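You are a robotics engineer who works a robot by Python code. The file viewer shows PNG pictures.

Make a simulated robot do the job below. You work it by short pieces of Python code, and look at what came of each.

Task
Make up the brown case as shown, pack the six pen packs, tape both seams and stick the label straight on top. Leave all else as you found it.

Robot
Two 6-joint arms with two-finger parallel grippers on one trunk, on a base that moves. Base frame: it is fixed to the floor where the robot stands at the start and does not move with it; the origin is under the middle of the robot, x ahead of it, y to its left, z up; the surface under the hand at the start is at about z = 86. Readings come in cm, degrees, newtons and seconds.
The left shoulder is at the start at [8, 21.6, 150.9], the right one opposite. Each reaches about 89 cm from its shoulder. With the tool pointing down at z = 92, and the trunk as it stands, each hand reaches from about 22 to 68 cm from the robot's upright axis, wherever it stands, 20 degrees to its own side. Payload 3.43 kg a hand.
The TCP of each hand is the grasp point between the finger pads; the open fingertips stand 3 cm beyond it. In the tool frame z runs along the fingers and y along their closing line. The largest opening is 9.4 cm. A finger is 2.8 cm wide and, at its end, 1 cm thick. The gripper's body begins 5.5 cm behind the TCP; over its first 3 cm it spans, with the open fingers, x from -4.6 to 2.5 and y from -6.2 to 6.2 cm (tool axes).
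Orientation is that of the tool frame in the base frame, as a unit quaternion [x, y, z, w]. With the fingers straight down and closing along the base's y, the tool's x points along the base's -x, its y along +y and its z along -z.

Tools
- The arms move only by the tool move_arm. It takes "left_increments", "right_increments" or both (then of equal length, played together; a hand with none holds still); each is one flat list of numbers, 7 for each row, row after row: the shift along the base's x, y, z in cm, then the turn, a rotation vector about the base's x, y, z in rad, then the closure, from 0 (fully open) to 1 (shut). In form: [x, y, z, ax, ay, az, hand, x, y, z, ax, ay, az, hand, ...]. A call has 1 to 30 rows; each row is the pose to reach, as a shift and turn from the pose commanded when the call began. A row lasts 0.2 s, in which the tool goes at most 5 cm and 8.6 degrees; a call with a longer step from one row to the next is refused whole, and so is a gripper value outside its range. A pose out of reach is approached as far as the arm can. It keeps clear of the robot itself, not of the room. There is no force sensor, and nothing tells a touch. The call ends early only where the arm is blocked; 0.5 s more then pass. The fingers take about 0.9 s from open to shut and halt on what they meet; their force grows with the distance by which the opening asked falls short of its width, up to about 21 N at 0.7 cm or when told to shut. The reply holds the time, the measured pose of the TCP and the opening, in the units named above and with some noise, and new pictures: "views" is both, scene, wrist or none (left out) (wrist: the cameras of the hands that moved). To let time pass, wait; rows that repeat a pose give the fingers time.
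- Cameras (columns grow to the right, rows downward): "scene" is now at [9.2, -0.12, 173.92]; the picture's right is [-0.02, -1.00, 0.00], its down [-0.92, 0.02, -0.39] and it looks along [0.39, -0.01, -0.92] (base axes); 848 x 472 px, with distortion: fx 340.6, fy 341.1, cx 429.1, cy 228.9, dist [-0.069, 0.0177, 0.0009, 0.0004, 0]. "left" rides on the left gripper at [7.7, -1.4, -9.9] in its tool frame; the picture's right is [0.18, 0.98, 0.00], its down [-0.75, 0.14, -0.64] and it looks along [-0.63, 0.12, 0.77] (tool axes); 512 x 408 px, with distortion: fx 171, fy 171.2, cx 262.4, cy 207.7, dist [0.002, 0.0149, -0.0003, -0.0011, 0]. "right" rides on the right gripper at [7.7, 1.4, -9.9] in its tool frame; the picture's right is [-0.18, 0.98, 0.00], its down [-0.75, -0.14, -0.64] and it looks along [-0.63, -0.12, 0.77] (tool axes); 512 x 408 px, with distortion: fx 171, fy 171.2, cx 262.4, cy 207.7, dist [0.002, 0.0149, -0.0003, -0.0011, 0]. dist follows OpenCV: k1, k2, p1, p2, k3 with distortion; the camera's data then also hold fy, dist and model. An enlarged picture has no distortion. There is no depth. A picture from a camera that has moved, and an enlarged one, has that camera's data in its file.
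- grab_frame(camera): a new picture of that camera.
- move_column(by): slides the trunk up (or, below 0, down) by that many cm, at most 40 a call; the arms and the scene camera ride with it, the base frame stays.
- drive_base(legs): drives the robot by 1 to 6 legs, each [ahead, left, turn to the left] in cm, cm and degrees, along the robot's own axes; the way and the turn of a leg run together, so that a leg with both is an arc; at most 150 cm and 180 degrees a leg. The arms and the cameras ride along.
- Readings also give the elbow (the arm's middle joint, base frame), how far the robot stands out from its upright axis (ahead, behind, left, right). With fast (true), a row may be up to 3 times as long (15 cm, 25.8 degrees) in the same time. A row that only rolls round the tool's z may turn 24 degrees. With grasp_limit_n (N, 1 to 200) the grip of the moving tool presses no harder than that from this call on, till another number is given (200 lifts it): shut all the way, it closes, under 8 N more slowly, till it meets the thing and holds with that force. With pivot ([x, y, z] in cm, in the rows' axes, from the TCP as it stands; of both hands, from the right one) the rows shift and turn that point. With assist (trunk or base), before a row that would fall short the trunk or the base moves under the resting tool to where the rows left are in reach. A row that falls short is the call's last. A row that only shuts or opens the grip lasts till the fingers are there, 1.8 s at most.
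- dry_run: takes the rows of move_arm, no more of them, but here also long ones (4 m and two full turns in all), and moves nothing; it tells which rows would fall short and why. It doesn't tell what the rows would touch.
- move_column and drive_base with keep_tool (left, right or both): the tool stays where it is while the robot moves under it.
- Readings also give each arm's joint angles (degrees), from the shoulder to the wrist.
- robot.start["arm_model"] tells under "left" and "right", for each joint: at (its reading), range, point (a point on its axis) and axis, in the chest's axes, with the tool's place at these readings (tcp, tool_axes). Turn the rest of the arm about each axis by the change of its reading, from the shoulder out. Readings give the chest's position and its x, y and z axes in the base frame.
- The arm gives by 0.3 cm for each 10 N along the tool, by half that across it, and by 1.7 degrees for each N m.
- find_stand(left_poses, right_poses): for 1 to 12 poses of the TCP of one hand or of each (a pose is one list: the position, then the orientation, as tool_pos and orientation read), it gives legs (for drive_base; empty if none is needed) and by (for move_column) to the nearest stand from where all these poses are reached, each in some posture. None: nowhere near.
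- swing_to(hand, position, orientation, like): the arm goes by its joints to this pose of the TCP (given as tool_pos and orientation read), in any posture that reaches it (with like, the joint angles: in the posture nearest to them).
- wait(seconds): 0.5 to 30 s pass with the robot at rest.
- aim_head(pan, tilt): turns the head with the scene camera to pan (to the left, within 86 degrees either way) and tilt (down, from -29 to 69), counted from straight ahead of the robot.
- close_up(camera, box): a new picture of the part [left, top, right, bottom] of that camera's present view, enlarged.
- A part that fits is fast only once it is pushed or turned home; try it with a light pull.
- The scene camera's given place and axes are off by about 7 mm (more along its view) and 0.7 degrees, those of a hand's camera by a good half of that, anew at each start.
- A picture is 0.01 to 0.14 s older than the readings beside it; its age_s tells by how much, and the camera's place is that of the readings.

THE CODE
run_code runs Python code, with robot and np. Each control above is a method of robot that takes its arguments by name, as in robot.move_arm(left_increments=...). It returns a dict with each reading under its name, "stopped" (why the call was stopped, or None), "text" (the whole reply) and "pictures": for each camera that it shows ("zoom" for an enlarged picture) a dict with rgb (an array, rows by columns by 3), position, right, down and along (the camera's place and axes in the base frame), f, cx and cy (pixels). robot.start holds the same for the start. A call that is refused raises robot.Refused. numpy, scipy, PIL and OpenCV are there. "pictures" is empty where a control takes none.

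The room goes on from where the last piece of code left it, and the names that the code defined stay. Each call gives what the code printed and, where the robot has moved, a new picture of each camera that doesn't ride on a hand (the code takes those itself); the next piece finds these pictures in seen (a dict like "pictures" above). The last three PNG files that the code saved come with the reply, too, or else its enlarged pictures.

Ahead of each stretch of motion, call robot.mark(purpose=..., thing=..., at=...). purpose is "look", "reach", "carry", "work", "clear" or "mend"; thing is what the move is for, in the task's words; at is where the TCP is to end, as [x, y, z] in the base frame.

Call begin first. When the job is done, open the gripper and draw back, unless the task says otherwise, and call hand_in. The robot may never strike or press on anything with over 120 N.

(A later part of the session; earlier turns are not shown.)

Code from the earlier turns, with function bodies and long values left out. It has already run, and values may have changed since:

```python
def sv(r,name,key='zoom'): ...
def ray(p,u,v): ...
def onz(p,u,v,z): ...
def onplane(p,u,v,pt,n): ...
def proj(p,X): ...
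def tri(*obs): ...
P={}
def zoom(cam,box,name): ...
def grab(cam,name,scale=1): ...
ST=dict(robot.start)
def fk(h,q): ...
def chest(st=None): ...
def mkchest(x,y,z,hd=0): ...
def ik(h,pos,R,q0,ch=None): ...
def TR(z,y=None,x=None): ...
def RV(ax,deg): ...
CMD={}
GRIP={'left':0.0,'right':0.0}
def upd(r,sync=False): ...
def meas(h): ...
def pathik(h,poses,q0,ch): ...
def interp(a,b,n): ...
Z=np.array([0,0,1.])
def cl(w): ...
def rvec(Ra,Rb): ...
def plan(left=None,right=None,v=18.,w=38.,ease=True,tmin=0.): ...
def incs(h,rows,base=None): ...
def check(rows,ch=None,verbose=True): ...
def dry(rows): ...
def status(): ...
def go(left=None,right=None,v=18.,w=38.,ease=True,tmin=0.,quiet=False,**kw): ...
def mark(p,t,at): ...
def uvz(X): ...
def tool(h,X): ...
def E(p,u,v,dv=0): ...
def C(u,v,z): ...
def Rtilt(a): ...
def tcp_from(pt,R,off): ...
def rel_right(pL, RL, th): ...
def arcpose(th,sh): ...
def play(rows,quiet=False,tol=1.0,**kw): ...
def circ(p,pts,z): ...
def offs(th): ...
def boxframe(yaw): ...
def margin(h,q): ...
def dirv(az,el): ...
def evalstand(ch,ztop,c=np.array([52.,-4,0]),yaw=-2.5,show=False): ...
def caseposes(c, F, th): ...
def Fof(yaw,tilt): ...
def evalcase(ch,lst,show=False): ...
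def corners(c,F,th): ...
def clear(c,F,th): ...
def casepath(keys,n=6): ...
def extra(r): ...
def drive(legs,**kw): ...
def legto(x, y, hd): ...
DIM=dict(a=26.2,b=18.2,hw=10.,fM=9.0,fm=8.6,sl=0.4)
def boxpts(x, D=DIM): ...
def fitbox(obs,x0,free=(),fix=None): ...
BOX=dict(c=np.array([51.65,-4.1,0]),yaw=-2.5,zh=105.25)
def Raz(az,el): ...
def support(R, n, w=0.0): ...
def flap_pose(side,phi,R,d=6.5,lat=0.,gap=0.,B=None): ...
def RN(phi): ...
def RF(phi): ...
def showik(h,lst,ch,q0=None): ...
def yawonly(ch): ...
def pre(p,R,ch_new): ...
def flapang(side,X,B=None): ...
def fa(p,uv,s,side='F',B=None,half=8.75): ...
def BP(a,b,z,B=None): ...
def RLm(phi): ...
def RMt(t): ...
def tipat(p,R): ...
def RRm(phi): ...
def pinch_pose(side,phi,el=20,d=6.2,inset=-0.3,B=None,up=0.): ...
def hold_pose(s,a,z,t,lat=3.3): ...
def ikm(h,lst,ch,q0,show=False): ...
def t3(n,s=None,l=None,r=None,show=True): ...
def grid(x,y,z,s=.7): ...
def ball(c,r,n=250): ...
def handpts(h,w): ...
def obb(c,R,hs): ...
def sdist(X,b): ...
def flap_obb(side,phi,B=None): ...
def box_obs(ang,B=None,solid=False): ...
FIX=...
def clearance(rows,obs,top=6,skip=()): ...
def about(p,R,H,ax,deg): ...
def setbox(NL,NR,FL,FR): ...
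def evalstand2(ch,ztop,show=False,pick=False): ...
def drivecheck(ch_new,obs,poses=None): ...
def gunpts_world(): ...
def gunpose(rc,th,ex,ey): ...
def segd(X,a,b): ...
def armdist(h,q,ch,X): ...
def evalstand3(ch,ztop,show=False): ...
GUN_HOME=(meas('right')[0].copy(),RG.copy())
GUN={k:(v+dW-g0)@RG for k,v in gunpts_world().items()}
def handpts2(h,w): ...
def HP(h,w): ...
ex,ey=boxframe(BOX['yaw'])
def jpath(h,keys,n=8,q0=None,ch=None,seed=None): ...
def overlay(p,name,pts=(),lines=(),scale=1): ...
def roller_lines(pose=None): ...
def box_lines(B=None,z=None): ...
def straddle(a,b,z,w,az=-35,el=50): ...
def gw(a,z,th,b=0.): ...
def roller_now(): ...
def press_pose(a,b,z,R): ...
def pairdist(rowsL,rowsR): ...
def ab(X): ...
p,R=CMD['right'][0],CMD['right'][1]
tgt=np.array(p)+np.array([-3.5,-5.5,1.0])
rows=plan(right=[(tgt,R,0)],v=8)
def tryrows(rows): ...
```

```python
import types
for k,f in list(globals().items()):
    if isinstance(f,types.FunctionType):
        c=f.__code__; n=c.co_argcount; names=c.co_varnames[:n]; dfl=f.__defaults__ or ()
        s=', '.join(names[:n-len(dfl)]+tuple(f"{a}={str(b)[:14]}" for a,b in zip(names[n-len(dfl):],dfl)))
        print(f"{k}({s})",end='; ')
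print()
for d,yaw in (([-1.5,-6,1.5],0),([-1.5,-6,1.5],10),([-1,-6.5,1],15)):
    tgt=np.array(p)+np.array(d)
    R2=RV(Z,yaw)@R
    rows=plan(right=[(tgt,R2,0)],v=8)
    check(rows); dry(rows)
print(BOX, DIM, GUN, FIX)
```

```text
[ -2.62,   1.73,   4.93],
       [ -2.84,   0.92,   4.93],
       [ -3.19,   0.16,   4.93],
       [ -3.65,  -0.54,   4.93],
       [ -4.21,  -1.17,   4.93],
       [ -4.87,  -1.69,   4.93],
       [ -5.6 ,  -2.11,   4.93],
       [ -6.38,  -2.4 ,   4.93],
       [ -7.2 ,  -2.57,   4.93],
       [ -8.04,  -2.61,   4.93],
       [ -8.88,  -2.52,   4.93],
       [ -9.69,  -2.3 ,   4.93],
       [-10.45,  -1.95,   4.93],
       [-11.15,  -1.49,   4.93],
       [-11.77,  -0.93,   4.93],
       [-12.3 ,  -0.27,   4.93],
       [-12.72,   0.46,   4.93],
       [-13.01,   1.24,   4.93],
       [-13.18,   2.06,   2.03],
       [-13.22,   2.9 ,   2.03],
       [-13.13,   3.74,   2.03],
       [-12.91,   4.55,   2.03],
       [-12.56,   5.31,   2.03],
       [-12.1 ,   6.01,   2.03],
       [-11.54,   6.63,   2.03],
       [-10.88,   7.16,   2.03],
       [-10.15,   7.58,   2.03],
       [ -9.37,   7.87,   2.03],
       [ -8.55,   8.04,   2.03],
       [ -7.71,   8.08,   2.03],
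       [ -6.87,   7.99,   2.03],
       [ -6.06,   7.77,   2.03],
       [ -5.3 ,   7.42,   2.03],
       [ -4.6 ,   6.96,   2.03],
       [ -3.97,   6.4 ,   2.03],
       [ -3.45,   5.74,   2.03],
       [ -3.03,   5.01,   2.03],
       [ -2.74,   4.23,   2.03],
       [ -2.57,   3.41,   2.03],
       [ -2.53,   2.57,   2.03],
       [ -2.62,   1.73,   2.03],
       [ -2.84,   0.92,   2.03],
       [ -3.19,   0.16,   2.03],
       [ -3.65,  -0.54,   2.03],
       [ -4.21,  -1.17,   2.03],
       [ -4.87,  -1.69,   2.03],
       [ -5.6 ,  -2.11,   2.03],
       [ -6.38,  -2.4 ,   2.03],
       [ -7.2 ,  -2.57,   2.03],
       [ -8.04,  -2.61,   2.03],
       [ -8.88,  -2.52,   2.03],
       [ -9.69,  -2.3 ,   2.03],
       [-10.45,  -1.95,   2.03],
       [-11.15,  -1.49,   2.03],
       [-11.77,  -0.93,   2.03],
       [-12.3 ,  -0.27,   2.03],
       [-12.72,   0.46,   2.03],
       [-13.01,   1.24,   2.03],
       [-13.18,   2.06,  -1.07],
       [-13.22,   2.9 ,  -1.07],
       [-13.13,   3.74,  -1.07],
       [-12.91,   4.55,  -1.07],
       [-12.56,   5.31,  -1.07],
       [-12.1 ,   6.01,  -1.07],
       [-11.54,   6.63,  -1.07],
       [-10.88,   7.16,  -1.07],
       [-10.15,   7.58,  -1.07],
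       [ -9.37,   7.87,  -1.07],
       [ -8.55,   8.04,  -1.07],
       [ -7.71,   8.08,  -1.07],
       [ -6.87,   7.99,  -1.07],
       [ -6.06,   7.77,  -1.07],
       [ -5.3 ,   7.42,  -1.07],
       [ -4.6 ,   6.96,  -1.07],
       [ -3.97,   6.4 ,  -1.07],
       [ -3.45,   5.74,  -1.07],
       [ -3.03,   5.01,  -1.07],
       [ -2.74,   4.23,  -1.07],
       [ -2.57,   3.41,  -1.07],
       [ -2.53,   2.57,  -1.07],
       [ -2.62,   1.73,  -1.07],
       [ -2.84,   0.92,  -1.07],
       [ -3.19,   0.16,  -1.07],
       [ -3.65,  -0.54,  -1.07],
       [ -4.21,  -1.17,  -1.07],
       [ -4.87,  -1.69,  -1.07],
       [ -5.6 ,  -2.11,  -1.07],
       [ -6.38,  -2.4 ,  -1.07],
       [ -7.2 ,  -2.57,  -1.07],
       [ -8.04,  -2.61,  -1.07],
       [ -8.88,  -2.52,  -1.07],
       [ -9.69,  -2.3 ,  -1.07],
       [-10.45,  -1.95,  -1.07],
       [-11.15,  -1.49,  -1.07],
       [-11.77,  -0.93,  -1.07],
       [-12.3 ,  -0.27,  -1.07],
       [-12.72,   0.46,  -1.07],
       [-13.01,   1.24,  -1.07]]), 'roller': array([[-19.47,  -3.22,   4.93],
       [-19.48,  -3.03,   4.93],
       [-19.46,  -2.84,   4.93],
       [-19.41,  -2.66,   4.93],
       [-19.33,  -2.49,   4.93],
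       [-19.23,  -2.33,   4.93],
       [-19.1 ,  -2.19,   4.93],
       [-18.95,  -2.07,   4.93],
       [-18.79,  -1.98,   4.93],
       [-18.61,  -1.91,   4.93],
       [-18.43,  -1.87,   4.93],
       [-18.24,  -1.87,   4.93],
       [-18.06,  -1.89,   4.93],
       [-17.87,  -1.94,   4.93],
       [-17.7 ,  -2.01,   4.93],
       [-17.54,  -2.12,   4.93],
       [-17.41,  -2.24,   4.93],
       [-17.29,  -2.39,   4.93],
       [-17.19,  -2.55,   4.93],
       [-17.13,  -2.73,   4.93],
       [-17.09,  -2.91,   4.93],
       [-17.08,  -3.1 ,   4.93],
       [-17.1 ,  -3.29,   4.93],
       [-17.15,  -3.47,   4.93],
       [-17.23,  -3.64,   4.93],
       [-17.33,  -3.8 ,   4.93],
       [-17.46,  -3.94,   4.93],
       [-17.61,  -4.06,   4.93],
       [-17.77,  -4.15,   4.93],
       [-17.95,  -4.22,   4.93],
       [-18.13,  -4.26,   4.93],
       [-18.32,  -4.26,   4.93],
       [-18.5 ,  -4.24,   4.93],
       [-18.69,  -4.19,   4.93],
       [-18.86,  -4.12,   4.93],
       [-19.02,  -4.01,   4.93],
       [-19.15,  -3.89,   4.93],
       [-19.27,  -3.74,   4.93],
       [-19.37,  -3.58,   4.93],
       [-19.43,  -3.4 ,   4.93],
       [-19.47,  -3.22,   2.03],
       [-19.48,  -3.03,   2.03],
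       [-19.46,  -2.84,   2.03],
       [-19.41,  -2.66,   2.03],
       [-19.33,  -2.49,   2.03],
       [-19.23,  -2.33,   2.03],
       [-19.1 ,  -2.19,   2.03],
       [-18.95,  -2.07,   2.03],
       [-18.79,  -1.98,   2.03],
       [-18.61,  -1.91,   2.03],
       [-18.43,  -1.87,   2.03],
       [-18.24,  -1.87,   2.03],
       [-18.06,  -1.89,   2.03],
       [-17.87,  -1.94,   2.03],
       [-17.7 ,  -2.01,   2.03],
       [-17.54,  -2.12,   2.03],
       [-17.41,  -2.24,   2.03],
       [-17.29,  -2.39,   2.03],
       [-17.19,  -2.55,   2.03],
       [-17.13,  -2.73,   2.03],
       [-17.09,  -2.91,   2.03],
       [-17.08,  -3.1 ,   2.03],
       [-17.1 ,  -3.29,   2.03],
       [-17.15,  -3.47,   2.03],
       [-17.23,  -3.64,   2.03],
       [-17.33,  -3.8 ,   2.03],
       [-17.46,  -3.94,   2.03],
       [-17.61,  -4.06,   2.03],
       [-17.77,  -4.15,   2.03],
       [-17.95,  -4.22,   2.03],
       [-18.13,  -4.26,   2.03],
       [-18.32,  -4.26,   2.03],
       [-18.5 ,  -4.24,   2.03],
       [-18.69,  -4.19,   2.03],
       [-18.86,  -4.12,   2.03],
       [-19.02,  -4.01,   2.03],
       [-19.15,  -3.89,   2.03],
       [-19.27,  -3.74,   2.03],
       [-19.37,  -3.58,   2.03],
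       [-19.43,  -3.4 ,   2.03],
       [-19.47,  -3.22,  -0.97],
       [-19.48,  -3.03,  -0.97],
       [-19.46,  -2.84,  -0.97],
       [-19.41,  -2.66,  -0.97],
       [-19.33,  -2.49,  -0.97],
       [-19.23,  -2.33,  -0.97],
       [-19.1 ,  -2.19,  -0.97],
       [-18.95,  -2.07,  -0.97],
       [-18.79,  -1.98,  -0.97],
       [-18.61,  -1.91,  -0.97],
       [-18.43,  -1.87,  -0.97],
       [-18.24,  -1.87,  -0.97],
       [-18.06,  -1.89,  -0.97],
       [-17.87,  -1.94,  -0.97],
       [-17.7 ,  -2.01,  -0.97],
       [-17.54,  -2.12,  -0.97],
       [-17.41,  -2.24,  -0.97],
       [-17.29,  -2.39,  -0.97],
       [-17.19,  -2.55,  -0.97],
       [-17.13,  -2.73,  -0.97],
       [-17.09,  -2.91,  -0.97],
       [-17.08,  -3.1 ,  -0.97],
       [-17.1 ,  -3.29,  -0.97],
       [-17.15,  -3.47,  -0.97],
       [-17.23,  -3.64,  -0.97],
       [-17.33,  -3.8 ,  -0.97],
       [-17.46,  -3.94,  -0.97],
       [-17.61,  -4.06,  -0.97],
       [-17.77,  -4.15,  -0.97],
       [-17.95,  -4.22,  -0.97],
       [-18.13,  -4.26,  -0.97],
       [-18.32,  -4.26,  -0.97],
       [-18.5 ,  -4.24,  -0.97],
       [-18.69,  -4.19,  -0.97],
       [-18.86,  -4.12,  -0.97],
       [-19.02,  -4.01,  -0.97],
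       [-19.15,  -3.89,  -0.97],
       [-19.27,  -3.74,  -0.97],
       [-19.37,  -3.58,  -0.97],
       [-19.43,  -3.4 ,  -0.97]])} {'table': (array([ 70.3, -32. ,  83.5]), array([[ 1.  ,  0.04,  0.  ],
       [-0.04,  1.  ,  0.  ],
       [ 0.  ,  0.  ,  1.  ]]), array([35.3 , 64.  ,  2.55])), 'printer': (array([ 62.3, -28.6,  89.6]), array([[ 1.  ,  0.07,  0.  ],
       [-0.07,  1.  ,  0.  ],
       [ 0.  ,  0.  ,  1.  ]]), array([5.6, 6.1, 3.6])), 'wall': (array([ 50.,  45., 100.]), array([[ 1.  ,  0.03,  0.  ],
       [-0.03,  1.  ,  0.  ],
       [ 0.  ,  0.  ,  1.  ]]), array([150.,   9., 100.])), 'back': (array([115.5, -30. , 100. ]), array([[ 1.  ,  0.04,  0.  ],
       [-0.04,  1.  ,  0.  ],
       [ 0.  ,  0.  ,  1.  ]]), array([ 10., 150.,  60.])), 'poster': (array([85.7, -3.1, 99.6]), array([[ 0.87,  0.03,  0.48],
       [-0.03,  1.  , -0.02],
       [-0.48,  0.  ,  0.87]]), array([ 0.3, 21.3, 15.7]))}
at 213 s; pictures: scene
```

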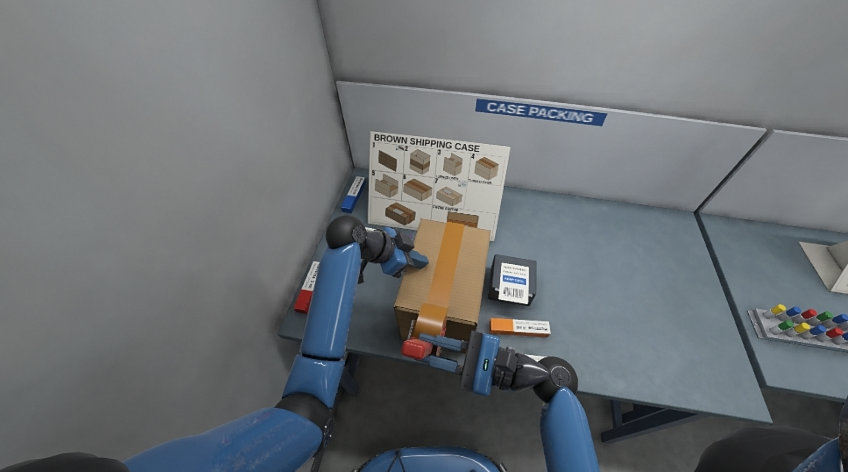

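```python
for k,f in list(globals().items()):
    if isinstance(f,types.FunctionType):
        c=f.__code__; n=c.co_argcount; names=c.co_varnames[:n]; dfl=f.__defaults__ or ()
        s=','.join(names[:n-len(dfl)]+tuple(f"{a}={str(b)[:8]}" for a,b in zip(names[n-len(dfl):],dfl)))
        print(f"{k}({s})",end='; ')
print()
for d,yaw in (([-1.5,-6,1.5],0),([-1.5,-6,1.5],10),([-1,-6.5,1],15)):
    tgt=np.array(p)+np.array(d)
    R2=RV(Z,yaw)@R
    rows=plan(right=[(tgt,R2,0)],v=8)
    check(rows); dry(rows)
print(BOX, DIM, {k:(v.min(0).round(1),v.max(0).round(1)) for k,v in GUN.items()})
print({k:(v.min(0).round(1),v.max(0).round(1)) for k,v in HP.items()} if isinstance(HP,dict) else type(HP))
```

```text
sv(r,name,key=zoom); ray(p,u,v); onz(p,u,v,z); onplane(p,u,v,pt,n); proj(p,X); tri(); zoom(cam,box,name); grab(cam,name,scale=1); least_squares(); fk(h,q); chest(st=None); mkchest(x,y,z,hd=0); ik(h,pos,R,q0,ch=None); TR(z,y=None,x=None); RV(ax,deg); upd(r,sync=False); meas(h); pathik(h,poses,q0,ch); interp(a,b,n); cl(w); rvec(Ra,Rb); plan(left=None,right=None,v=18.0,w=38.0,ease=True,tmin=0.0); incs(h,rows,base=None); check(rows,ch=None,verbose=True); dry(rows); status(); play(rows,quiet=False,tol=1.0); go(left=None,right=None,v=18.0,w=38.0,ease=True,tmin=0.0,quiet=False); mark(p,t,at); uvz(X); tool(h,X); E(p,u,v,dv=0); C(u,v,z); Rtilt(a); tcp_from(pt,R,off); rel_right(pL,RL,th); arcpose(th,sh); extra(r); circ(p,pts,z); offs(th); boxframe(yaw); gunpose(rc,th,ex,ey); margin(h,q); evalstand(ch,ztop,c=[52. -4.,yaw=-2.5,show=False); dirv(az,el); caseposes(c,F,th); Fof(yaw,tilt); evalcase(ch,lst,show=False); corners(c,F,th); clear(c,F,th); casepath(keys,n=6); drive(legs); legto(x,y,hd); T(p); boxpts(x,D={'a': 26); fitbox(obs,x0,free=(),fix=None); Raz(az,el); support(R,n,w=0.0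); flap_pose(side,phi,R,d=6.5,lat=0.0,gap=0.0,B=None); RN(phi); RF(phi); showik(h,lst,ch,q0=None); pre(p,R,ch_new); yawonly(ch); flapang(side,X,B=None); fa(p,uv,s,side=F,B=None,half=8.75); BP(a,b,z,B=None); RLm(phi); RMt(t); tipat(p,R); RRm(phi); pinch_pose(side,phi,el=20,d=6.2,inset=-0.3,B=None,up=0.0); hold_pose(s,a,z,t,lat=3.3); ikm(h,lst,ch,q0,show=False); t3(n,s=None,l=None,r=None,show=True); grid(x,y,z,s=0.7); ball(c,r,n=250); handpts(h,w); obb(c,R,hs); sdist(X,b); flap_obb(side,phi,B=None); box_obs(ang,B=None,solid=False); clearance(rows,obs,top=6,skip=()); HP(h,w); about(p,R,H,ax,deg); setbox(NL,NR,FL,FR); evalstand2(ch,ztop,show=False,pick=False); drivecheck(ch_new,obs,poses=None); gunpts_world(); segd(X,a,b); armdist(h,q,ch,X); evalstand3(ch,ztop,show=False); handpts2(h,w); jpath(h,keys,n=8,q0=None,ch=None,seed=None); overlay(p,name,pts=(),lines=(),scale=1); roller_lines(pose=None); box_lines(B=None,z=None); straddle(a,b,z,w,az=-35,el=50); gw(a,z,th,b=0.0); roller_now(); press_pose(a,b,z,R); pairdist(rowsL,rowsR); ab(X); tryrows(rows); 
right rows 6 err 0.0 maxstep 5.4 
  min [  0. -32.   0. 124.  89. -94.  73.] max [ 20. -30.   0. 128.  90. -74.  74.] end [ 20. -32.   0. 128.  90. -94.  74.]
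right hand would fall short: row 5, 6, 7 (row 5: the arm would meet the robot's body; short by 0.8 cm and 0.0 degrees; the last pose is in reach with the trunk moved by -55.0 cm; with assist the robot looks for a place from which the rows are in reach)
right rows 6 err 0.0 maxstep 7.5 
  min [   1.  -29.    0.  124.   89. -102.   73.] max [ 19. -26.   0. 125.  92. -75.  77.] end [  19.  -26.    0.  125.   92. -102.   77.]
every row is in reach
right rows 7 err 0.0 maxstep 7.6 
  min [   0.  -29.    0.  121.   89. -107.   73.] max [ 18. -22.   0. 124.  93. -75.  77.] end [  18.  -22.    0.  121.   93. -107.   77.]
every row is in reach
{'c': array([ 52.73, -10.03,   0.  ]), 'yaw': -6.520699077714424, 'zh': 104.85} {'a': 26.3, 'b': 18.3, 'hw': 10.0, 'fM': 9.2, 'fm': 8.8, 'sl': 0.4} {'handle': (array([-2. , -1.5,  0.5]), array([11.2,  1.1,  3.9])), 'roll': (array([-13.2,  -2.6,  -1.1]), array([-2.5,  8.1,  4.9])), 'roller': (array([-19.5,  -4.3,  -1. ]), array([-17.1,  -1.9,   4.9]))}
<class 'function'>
at 213 s; pictures: scene
```

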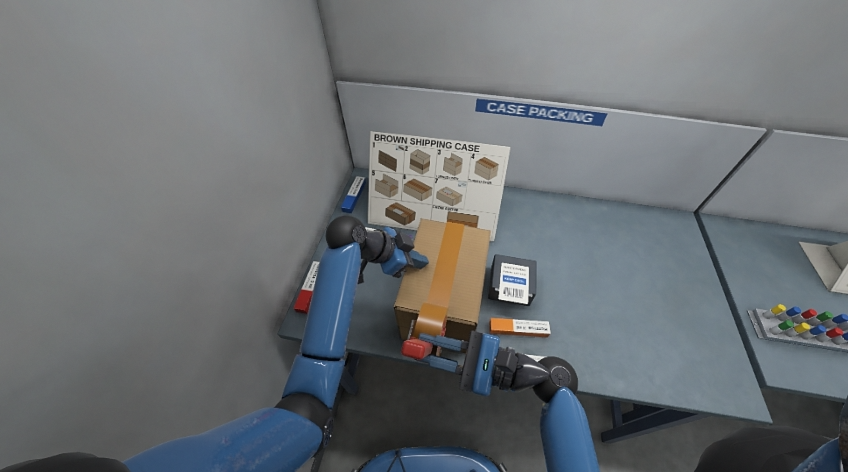

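```python
tgt=np.array(p)+np.array([-1.5,-6,1.5]); R2=RV(Z,10)@R
mark('clear','tape gun',tgt)
rows=plan(right=[(tgt,R2,0)],v=8,w=20)
play(rows)
sa=grab('scene','s_now',2)
ll=grab('left','l_now',2)
z1=zoom('scene',[380,280,500,375],'z_cut')
```

```text
left [ 52.93  -2.69 108.57] err [-0.18 -0.38  0.4 ] rot [-0.2 -0.6 -0.5] w 0.01 q [-10.3, 13.5, 0.0, 97.8, 34.5, -89.1, -55.2]
right [ 28.99 -15.67 117.21] err [ 0.03 -0.09 -0.15] rot [-0.1 -0.4 -0.1] w 2.17 q [18.9, -25.8, 0.0, 124.3, 91.7, -102.3, 76.3]
t 214.1 chest [-0.48, -13.25, 150.46] stopped None
at 214 s; pictures: scene, s_now.png, l_now.png, z_cut.png
```

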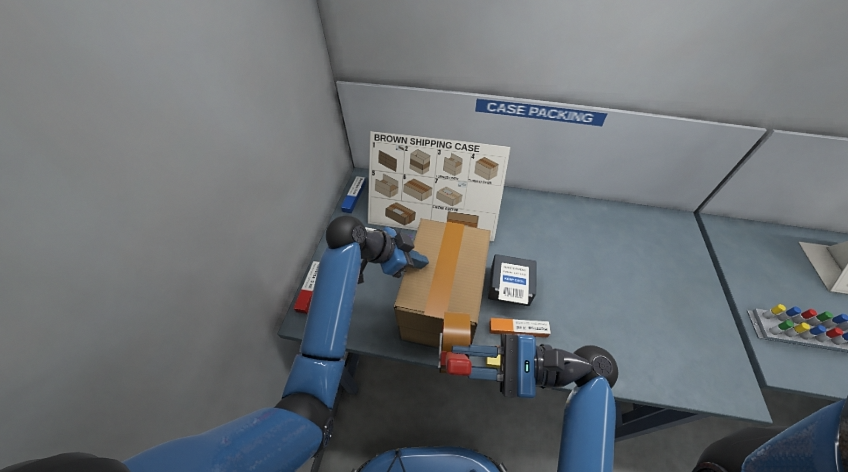

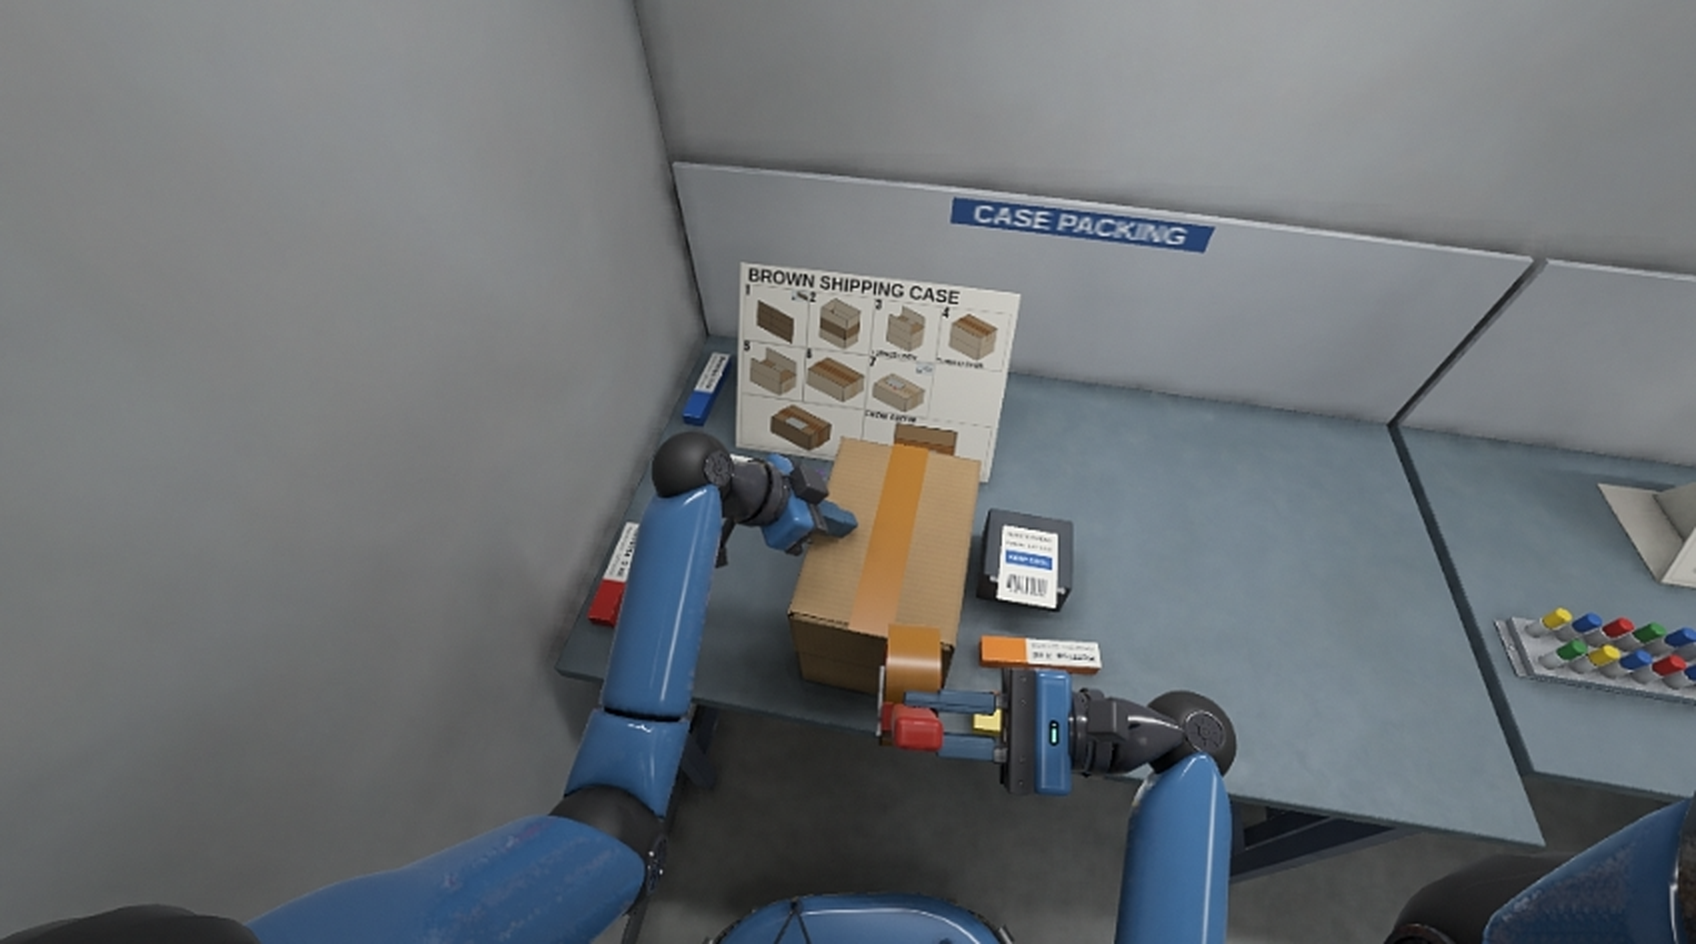

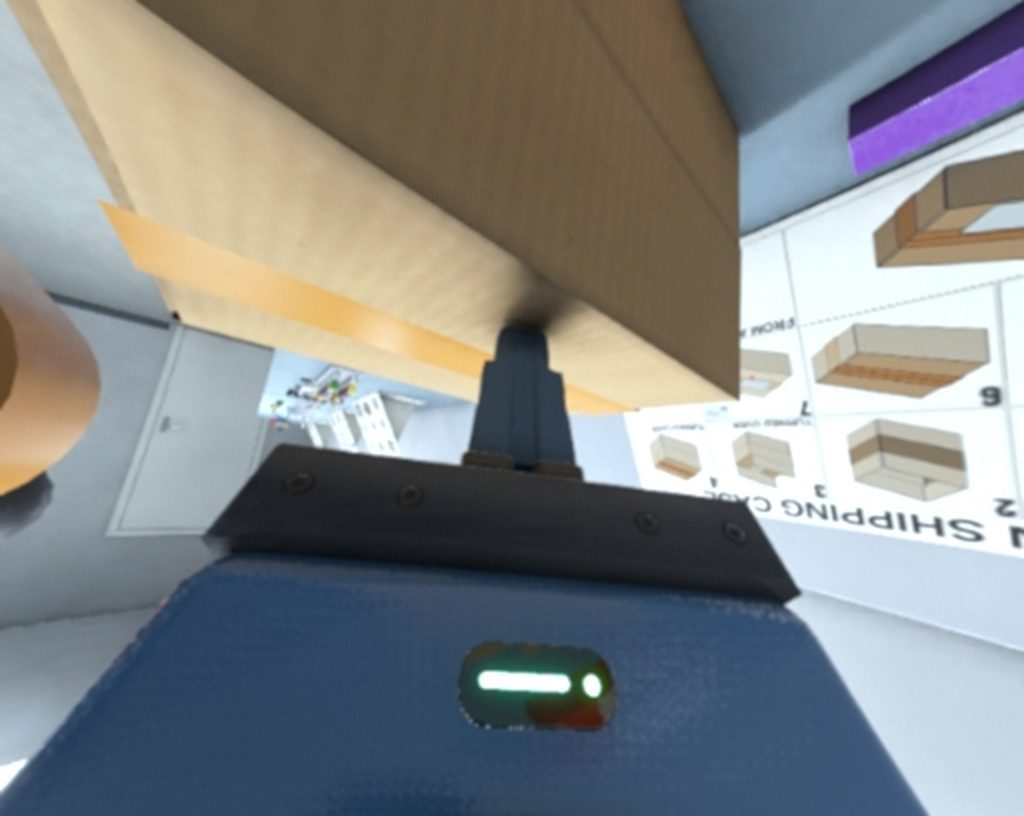

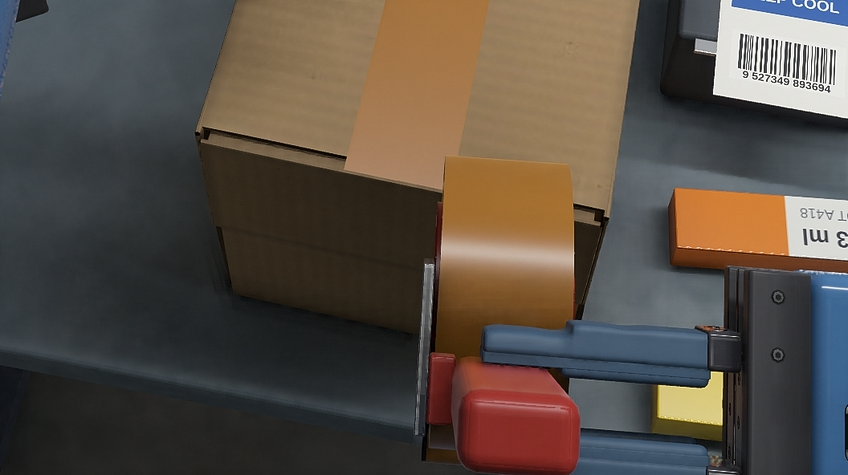

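```python
print(list(P.keys())[-70:])
import os,glob
fs=sorted(glob.glob('*.png'),key=os.path.getmtime)
print(fs[-50:], os.getcwd())
z1=zoom('left',[270,170,350,234],'z_far')
z2=zoom('scene',[435,210,475,234],'z_far2')
```

```text
['s0', 'case0', 'r0', 'l0', 'c1', 'l1', 'r1', 'g1', 'lab1', 'back1', 'g2', 'r2', 'l2', 'pk1', 'pk2', 'g3', 'sb', 's1', 'g4', 'lab2', 'case1', 'post1', 'case2', 'l', 'r', 'ra', 'rb', 'lb', 'la', 'rc', 'sc', 'sd', 'sa', 'g5', 'g6', 'rz', 'sz', 'lz', 'sa2', 'r0g', 'sy', 's_now', 'r_now', 'l_now', 'z_cut', 'z_cutl', 'z_poster']
['p1.png', 'p2.png', 'p3.png', 'p4.png', 's0.png', 'case0.png', 'r0.png', 'l0.png', 'c1.png', 'l1.png', 'g1.png', 'lab1.png', 'back1.png', 'g2.png', 'pk1.png', 'pk2.png', 'g3.png', 'lab2.png', 'case1.png', 'post1.png', 'case2.png', 'ra.png', 'la.png', 'rc.png', 'lb.png', 'sd.png', 'g5.png', 'g6.png', 'g4.png', 'rb.png', 'l2.png', 'r2.png', 'sc.png', 'rz.png', 'r1.png', 'sb.png', 'sa2.png', 'sa.png', 'r0g.png', 'lz.png', 'r.png', 'sy.png', 'sz.png', 'l.png', 'r_now.png', 'z_cutl.png', 'z_poster.png', 's_now.png', 'l_now.png', 'z_cut.png'] /workdir/runs/start0
at 214 s; pictures: z_far.png, z_far2.png
```

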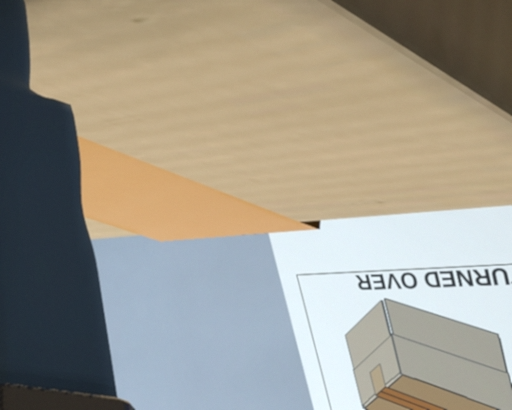

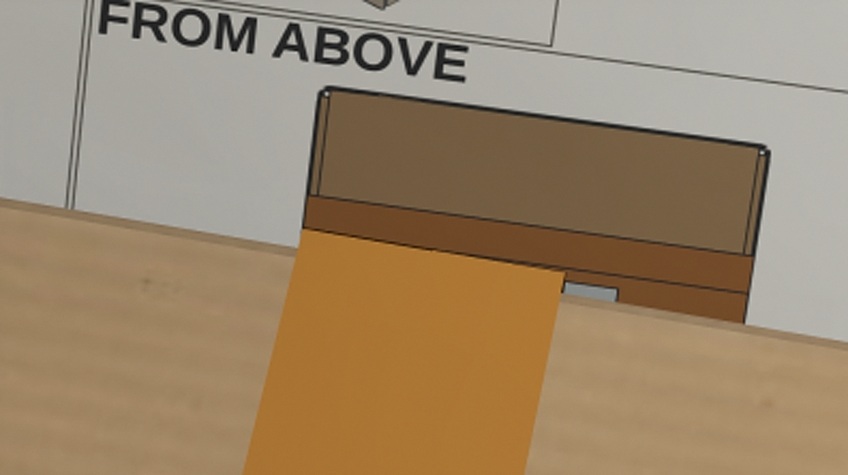

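View /workdir/runs/start0/sy.png

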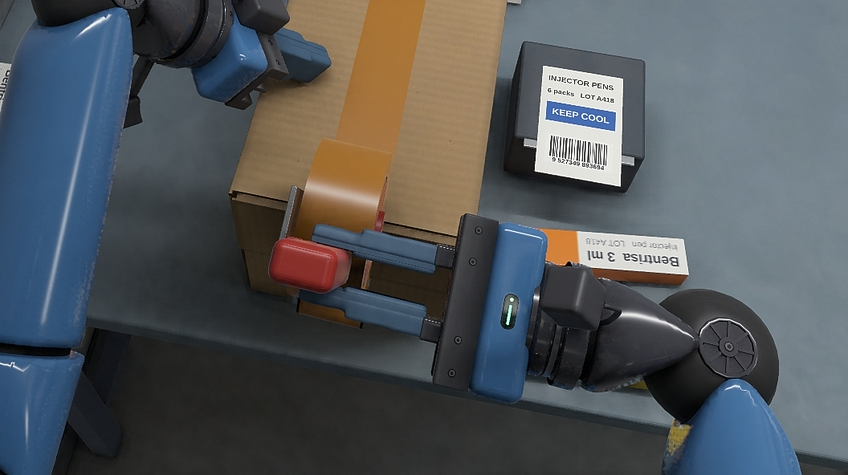

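View /workdir/runs/start0/lz.png

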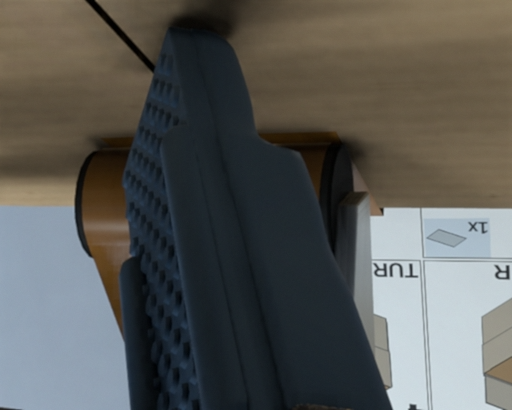

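View /workdir/runs/start0/g5.png

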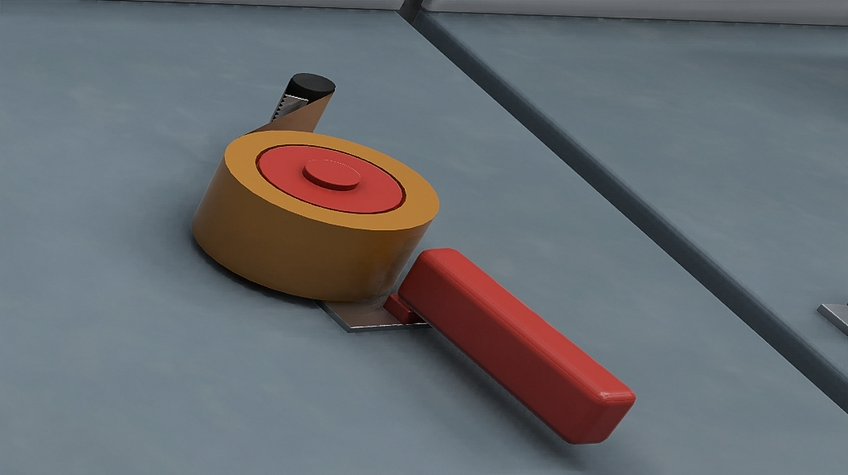

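View /workdir/runs/start0/g6.png

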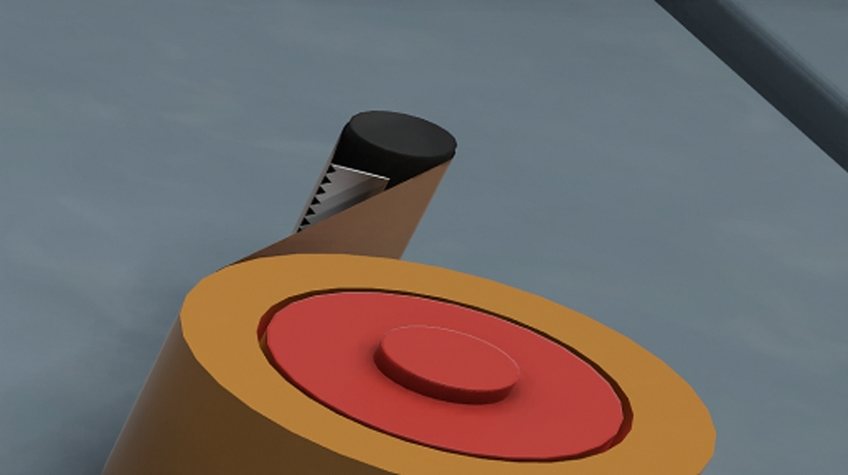

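View /workdir/runs/start0/g4.png

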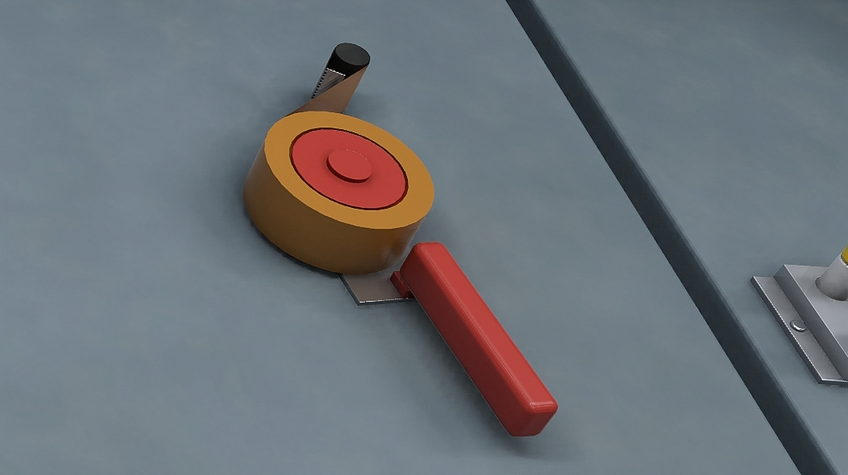

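```python
from PIL import Image
z1=zoom('scene',[408,303,458,345],'z_nw')
im=P['z_nw']['rgb'].astype(float)
im2=np.clip((im/255)**0.7*255*1.6,0,255).astype(np.uint8)
Image.fromarray(im2).save('z_nw2.png')
z2=zoom('left',[30,80,100,150],'z_nl')
```

```text
at 214 s; pictures: z_nw.png, z_nw2.png, z_nl.png
```

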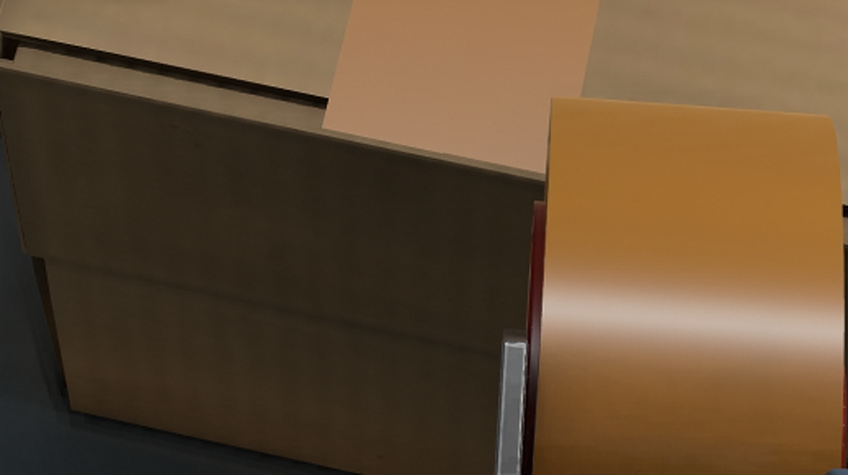

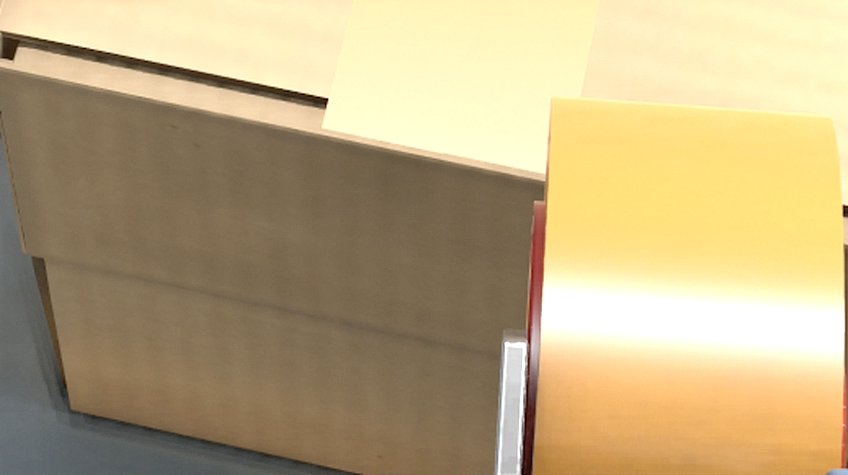

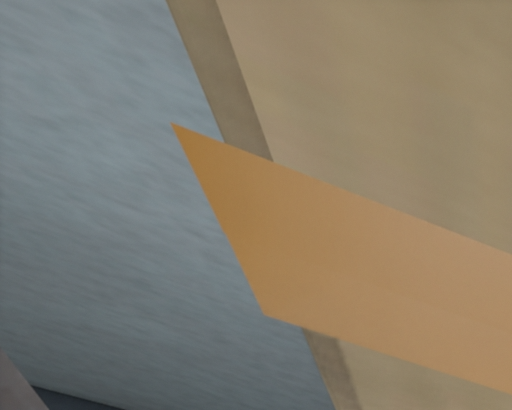

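```python
print(GUN_HOME)
pg,Rg=GUN_HOME
def gt(X): return (Rg.T@(np.array(X)-pg)).round(2)
for k in ('g6','g5','g4'):
    print(k,P[k]['position'],P[k]['f'])
# roller top centre in g6 (401,136); blade top-left (332,165); blade top right (389,179)
for z in (91.6,92.0,92.4):
    print(z,'roller top',gt(onz(P['g6'],401,136,z)))
for z in (91.0,91.3,91.6,92.0):
    print(z,'blade L',gt(onz(P['g6'],329,164,z)),'blade R',gt(onz(P['g6'],389,179,z)))
im=Image.fromarray(P['g6']['rgb']).crop((240,80,500,280)).resize((1040,800),Image.LANCZOS); im.save('a1.png')
im=Image.fromarray(P['r0g']['rgb']); im.save('a2.png')
im=Image.fromarray(P['rz']['rgb']); im.save('a3.png')
```

```text
(array([ 59.58, -74.3 ,  91.03]), array([[-0.99, -0.13,  0.  ],
       [-0.13,  0.99,  0.  ],
       [ 0.  ,  0.  , -1.  ]]))
g6 [-11.75  -9.65 138.76] 3834.6
g5 [-11.75  -9.65 138.76] 1539.0
g4 [-12.01  -9.79 177.59] 1639.0
91.6 roller top [-18.44  -3.64  -0.57]
92.0 roller top [-17.75  -2.99  -0.97]
92.4 roller top [-17.07  -2.34  -1.37]
91.0 blade L [-18.24  -1.87   0.03] blade R [-17.37  -2.9    0.03]
91.3 blade L [-17.73  -1.4   -0.27] blade R [-16.87  -2.42  -0.27]
91.6 blade L [-17.23  -0.92  -0.57] blade R [-16.37  -1.94  -0.57]
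92.0 blade L [-16.55  -0.3   -0.97] blade R [-15.7   -1.31  -0.97]
at 214 s; pictures: a1.png, a2.png, a3.png
```

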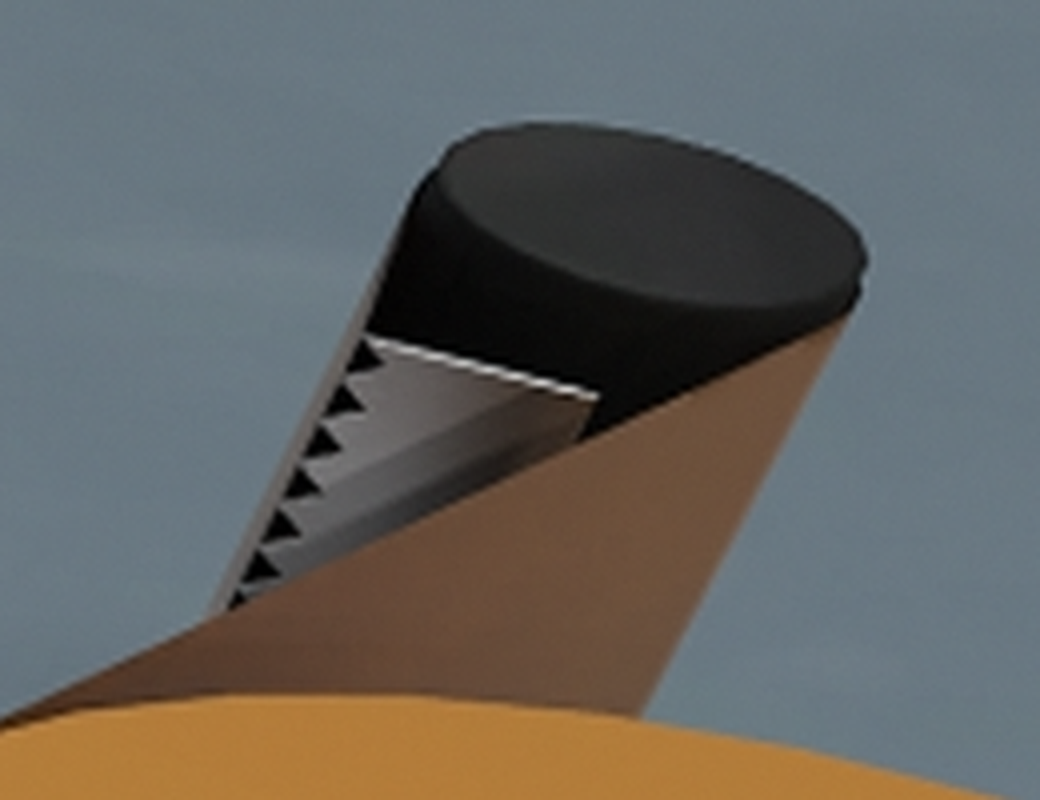

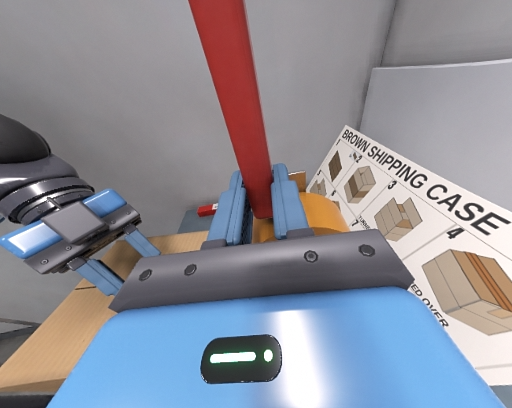

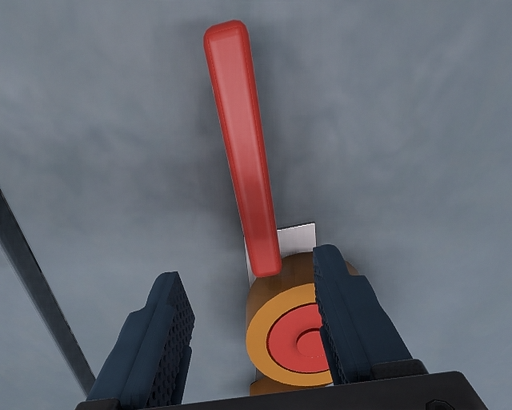

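```python
am=robot.start['arm_model']['right']
for k,v in am.items(): print(k, v if not isinstance(v,list) else [ {kk:(np.round(vv,1).tolist()) for kk,vv in j.items()} if isinstance(j,dict) else j for j in v])
zb=zoom('scene',[385,208,505,352],'zb')
print({k:v for k,v in ST.items() if k not in('pictures','text')} if isinstance(ST,dict) else ST)
```

```text
at [-27.36, -1.77, 0.0, 104.09, 0.02, -102.3, 27.39]
range [[-107.0, 107.0], [-66.0, 124.0], [0.0, 0.0], [2.0, 147.0], [-164.0, 164.0], [-115.0, 115.0], [-172.0, 172.0]]
point [[7.98, -21.57, 10.21], [7.98, -21.57, 0.02], [7.68, -21.72, -10.85], [10.28, -20.38, -36.32], [19.8, -15.45, -37.76], [38.53, -5.76, -33.15], [38.54, -5.75, -40.15]]
axis [[0.0001, 0.0, -1.0], [0.4596, -0.8881, 0.0], [0.0, 0.0, 0.0], [0.4596, -0.8881, 0.0], [0.8677, 0.449, 0.2135], [0.4596, -0.8881, -0.0002], [0.0004, 0.0005, -1.0]]
slides [False, False, False, False, False, False, False]
tcp [38.54, -5.75, -53.65]
tool_axes [[-1.0, 0.0004, -0.0004], [0.0004, 1.0, 0.0005], [0.0004, 0.0005, -1.0]]
{'stopped': None, 'time_s': 214.1, 'left_tool_pos': [52.93, -2.69, 108.57], 'left_orientation': [0.485, 0.804, -0.175, 0.298], 'left_grip_width': 0.01, 'left_joint angles': [-10.3, 13.5, 0.0, 97.8, 34.5, -89.1, -55.2], 'left_elbow': [15.9, 9.53, 116.01], 'right_tool_pos': [28.99, -15.67, 117.21], 'right_orientation': [0.376, 0.6, 0.575, -0.41], 'right_grip_width': 2.17, 'right_joint angles': [18.9, -25.8, 0.0, 124.3, 91.7, -102.3, 76.3], 'right_elbow': [-1.07, -31.39, 116.22], 'trunk travel left (down, up)': [-83.6, 0.4], 'robot x, y, heading': [-0.89, -12.92, 10.0], 'stands out': [58.4, 39.8, 36.3, 32.9], 'chest position': [-0.48, -13.25, 150.46], 'chest axes': [[0.9852, 0.1713, 0.001], [-0.1713, 0.9852, -0.0001], [-0.001, -0.0001, 1.0]], 'head pan, tilt':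 [-2.0, 51.9], 'arm_model': {'left': {'at': [1.05, -16.02, 0.0, 129.45, 0.04, -113.39, -1.02], 'range': [[-107.0, 107.0], [-66.0, 124.0], [0.0, 0.0], [2.0, 147.0], [-164.0, 164.0], [-115.0, 115.0], [-172.0, 172.0]], 'point': [[7.98, 21.56, 10.21], [7.98, 21.56, 0.02], [4.98, 21.5, -10.43], [1.54, 21.44, -35.84], [12.33, 21.64, -35.19], [32.14, 22.0, -26.6], [32.15, 22.0, -33.6]], 'axis': [[-0.0001, 0.0, 1.0], [0.0183, -0.9998, 0.0], [0.0, 0.0, 0.0], [0.0183, -0.9998, 0.0], [-0.9174, -0.0168, -0.3977], [0.0181, -0.9998, 0.0006], [-0.0008, 0.0006, 1.0]], 'slides': [False, False, False, False, False, False, False], 'tcp': [32.16, 21.99, -47.1], 'tool_axes': [[-1.0, -0.0002, -0.0008], [-0.0002, 1.0, -0.0006], [0.0008, -0.0006, -1.0]]}, 'right': {'at': [-27.36, -1.77, 0.0, 104.09, 0.02, -102.3, 27.39], 'range': [[-107.0, 107.0], [-66.0, 124.0], [0.0, 0.0], [2.0, 147.0], [-164.0, 164.0], [-115.0, 115.0], [-172.0, 172.0]], 'point': [[7.98, -21.57, 10.21], [7.98, -21.57, 0.02], [7.68, -21.72, -10.85], [10.28, -20.38, -36.32], [19.8, -15.45, -37.76], [38.53, -5.76, -33.15], [38.54, -5.75, -40.15]], 'axis': [[0.0001, 0.0, -1.0], [0.4596, -0.8881, 0.0], [0.0, 0.0, 0.0], [0.4596, -0.8881, 0.0], [0.8677, 0.449, 0.2135], [0.4596, -0.8881, -0.0002], [0.0004, 0.0005, -1.0]], 'slides': [False, False, False, False, False, False, False], 'tcp': [38.54, -5.75, -53.65], 'tool_axes': [[-1.0, 0.0004, -0.0004], [0.0004, 1.0, 0.0005], [0.0004, 0.0005, -1.0]]}}, "left joints allow a turn about the tool's z of": [110.0, -220.0], "right joints allow a turn about the tool's z of": [90.0, -240.0], 'right hand out of reach, approached as far as the arm can': 'row 5 (row 5: the arm would meet the other arm; short by 0.7 cm and 0.0 degrees)'}
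at 214 s; pictures: zb.png
```

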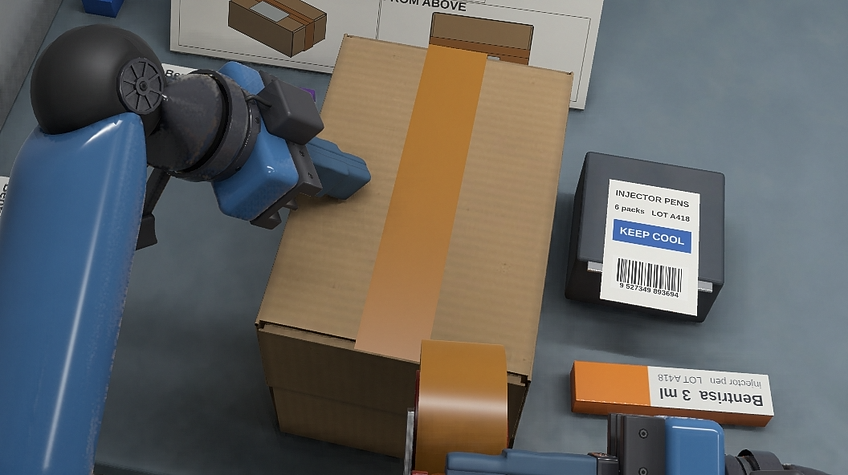

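```python
zb=P['zb']
pts={'FL':(344,35),'FR':(573,73),'NL':(256,322),'NR':(533,377),'tFL':(430,43),'tFR':(487,53),'tNL':(355,348)}
W={k:onz(zb,*v,105.4) for k,v in pts.items()}
for k,v in W.items(): print(k,v.round(2), np.round(ab(v),2))
print(np.linalg.norm(W['FL']-W['NL']),np.linalg.norm(W['FR']-W['NR']),np.linalg.norm(W['FL']-W['FR']),np.linalg.norm(W['NL']-W['NR']))
d=(W['FL']+W['FR']-W['NL']-W['NR']); print('yaw',np.degrees(np.arctan2(d[1],d[0])), (W['FL']+W['FR']+W['NL']+W['NR'])/4)
d=W['tFL']-W['tNL']; print('tape yaw',np.degrees(np.arctan2(d[1],d[0])),np.linalg.norm(d))
print(ex,ey)
print(gw(0,106,85)); print(gunpose(BP(0,0,106),85,ex,ey))
```

```text
FL [ 67.88  -1.49 105.4 ] [ 14.08  10.21 105.4 ]
FR [ 66.46 -20.14 105.4 ] [ 14.79  -8.48 105.4 ]
NL [ 42.04   0.59 105.4 ] [-11.83   9.34 105.4 ]
NR [ 40.69 -18.17 105.4 ] [-11.04  -9.46 105.4 ]
tFL [ 67.99  -8.54 105.4 ] [ 14.99   3.21 105.4 ]
tFR [ 67.58 -13.21 105.4 ] [ 15.11  -1.47 105.4 ]
tNL [ 41.1   -6.32 105.4 ] [-11.97   2.37 105.4 ]
25.921379434723114 25.847459845036017 18.698902204468645 18.8152459560224
yaw -4.47902532601157 [ 54.27  -9.8  105.4 ]
tape yaw -4.724043662940513 26.981784016359484
[ 0.99 -0.11  0.  ] [0.11 0.99 0.  ]
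(array([ 53.86, -12.25, 124.78]), array([[-0.09,  0.99,  0.11],
       [ 0.01, -0.11,  0.99],
       [ 1.  ,  0.09,  0.  ]]), 0)
(array([ 53.86, -12.25, 124.78]), array([[-0.09,  0.99,  0.11],
       [ 0.01, -0.11,  0.99],
       [ 1.  ,  0.09,  0.  ]]))
at 214 s; pictures: none, as the robot has not moved
```

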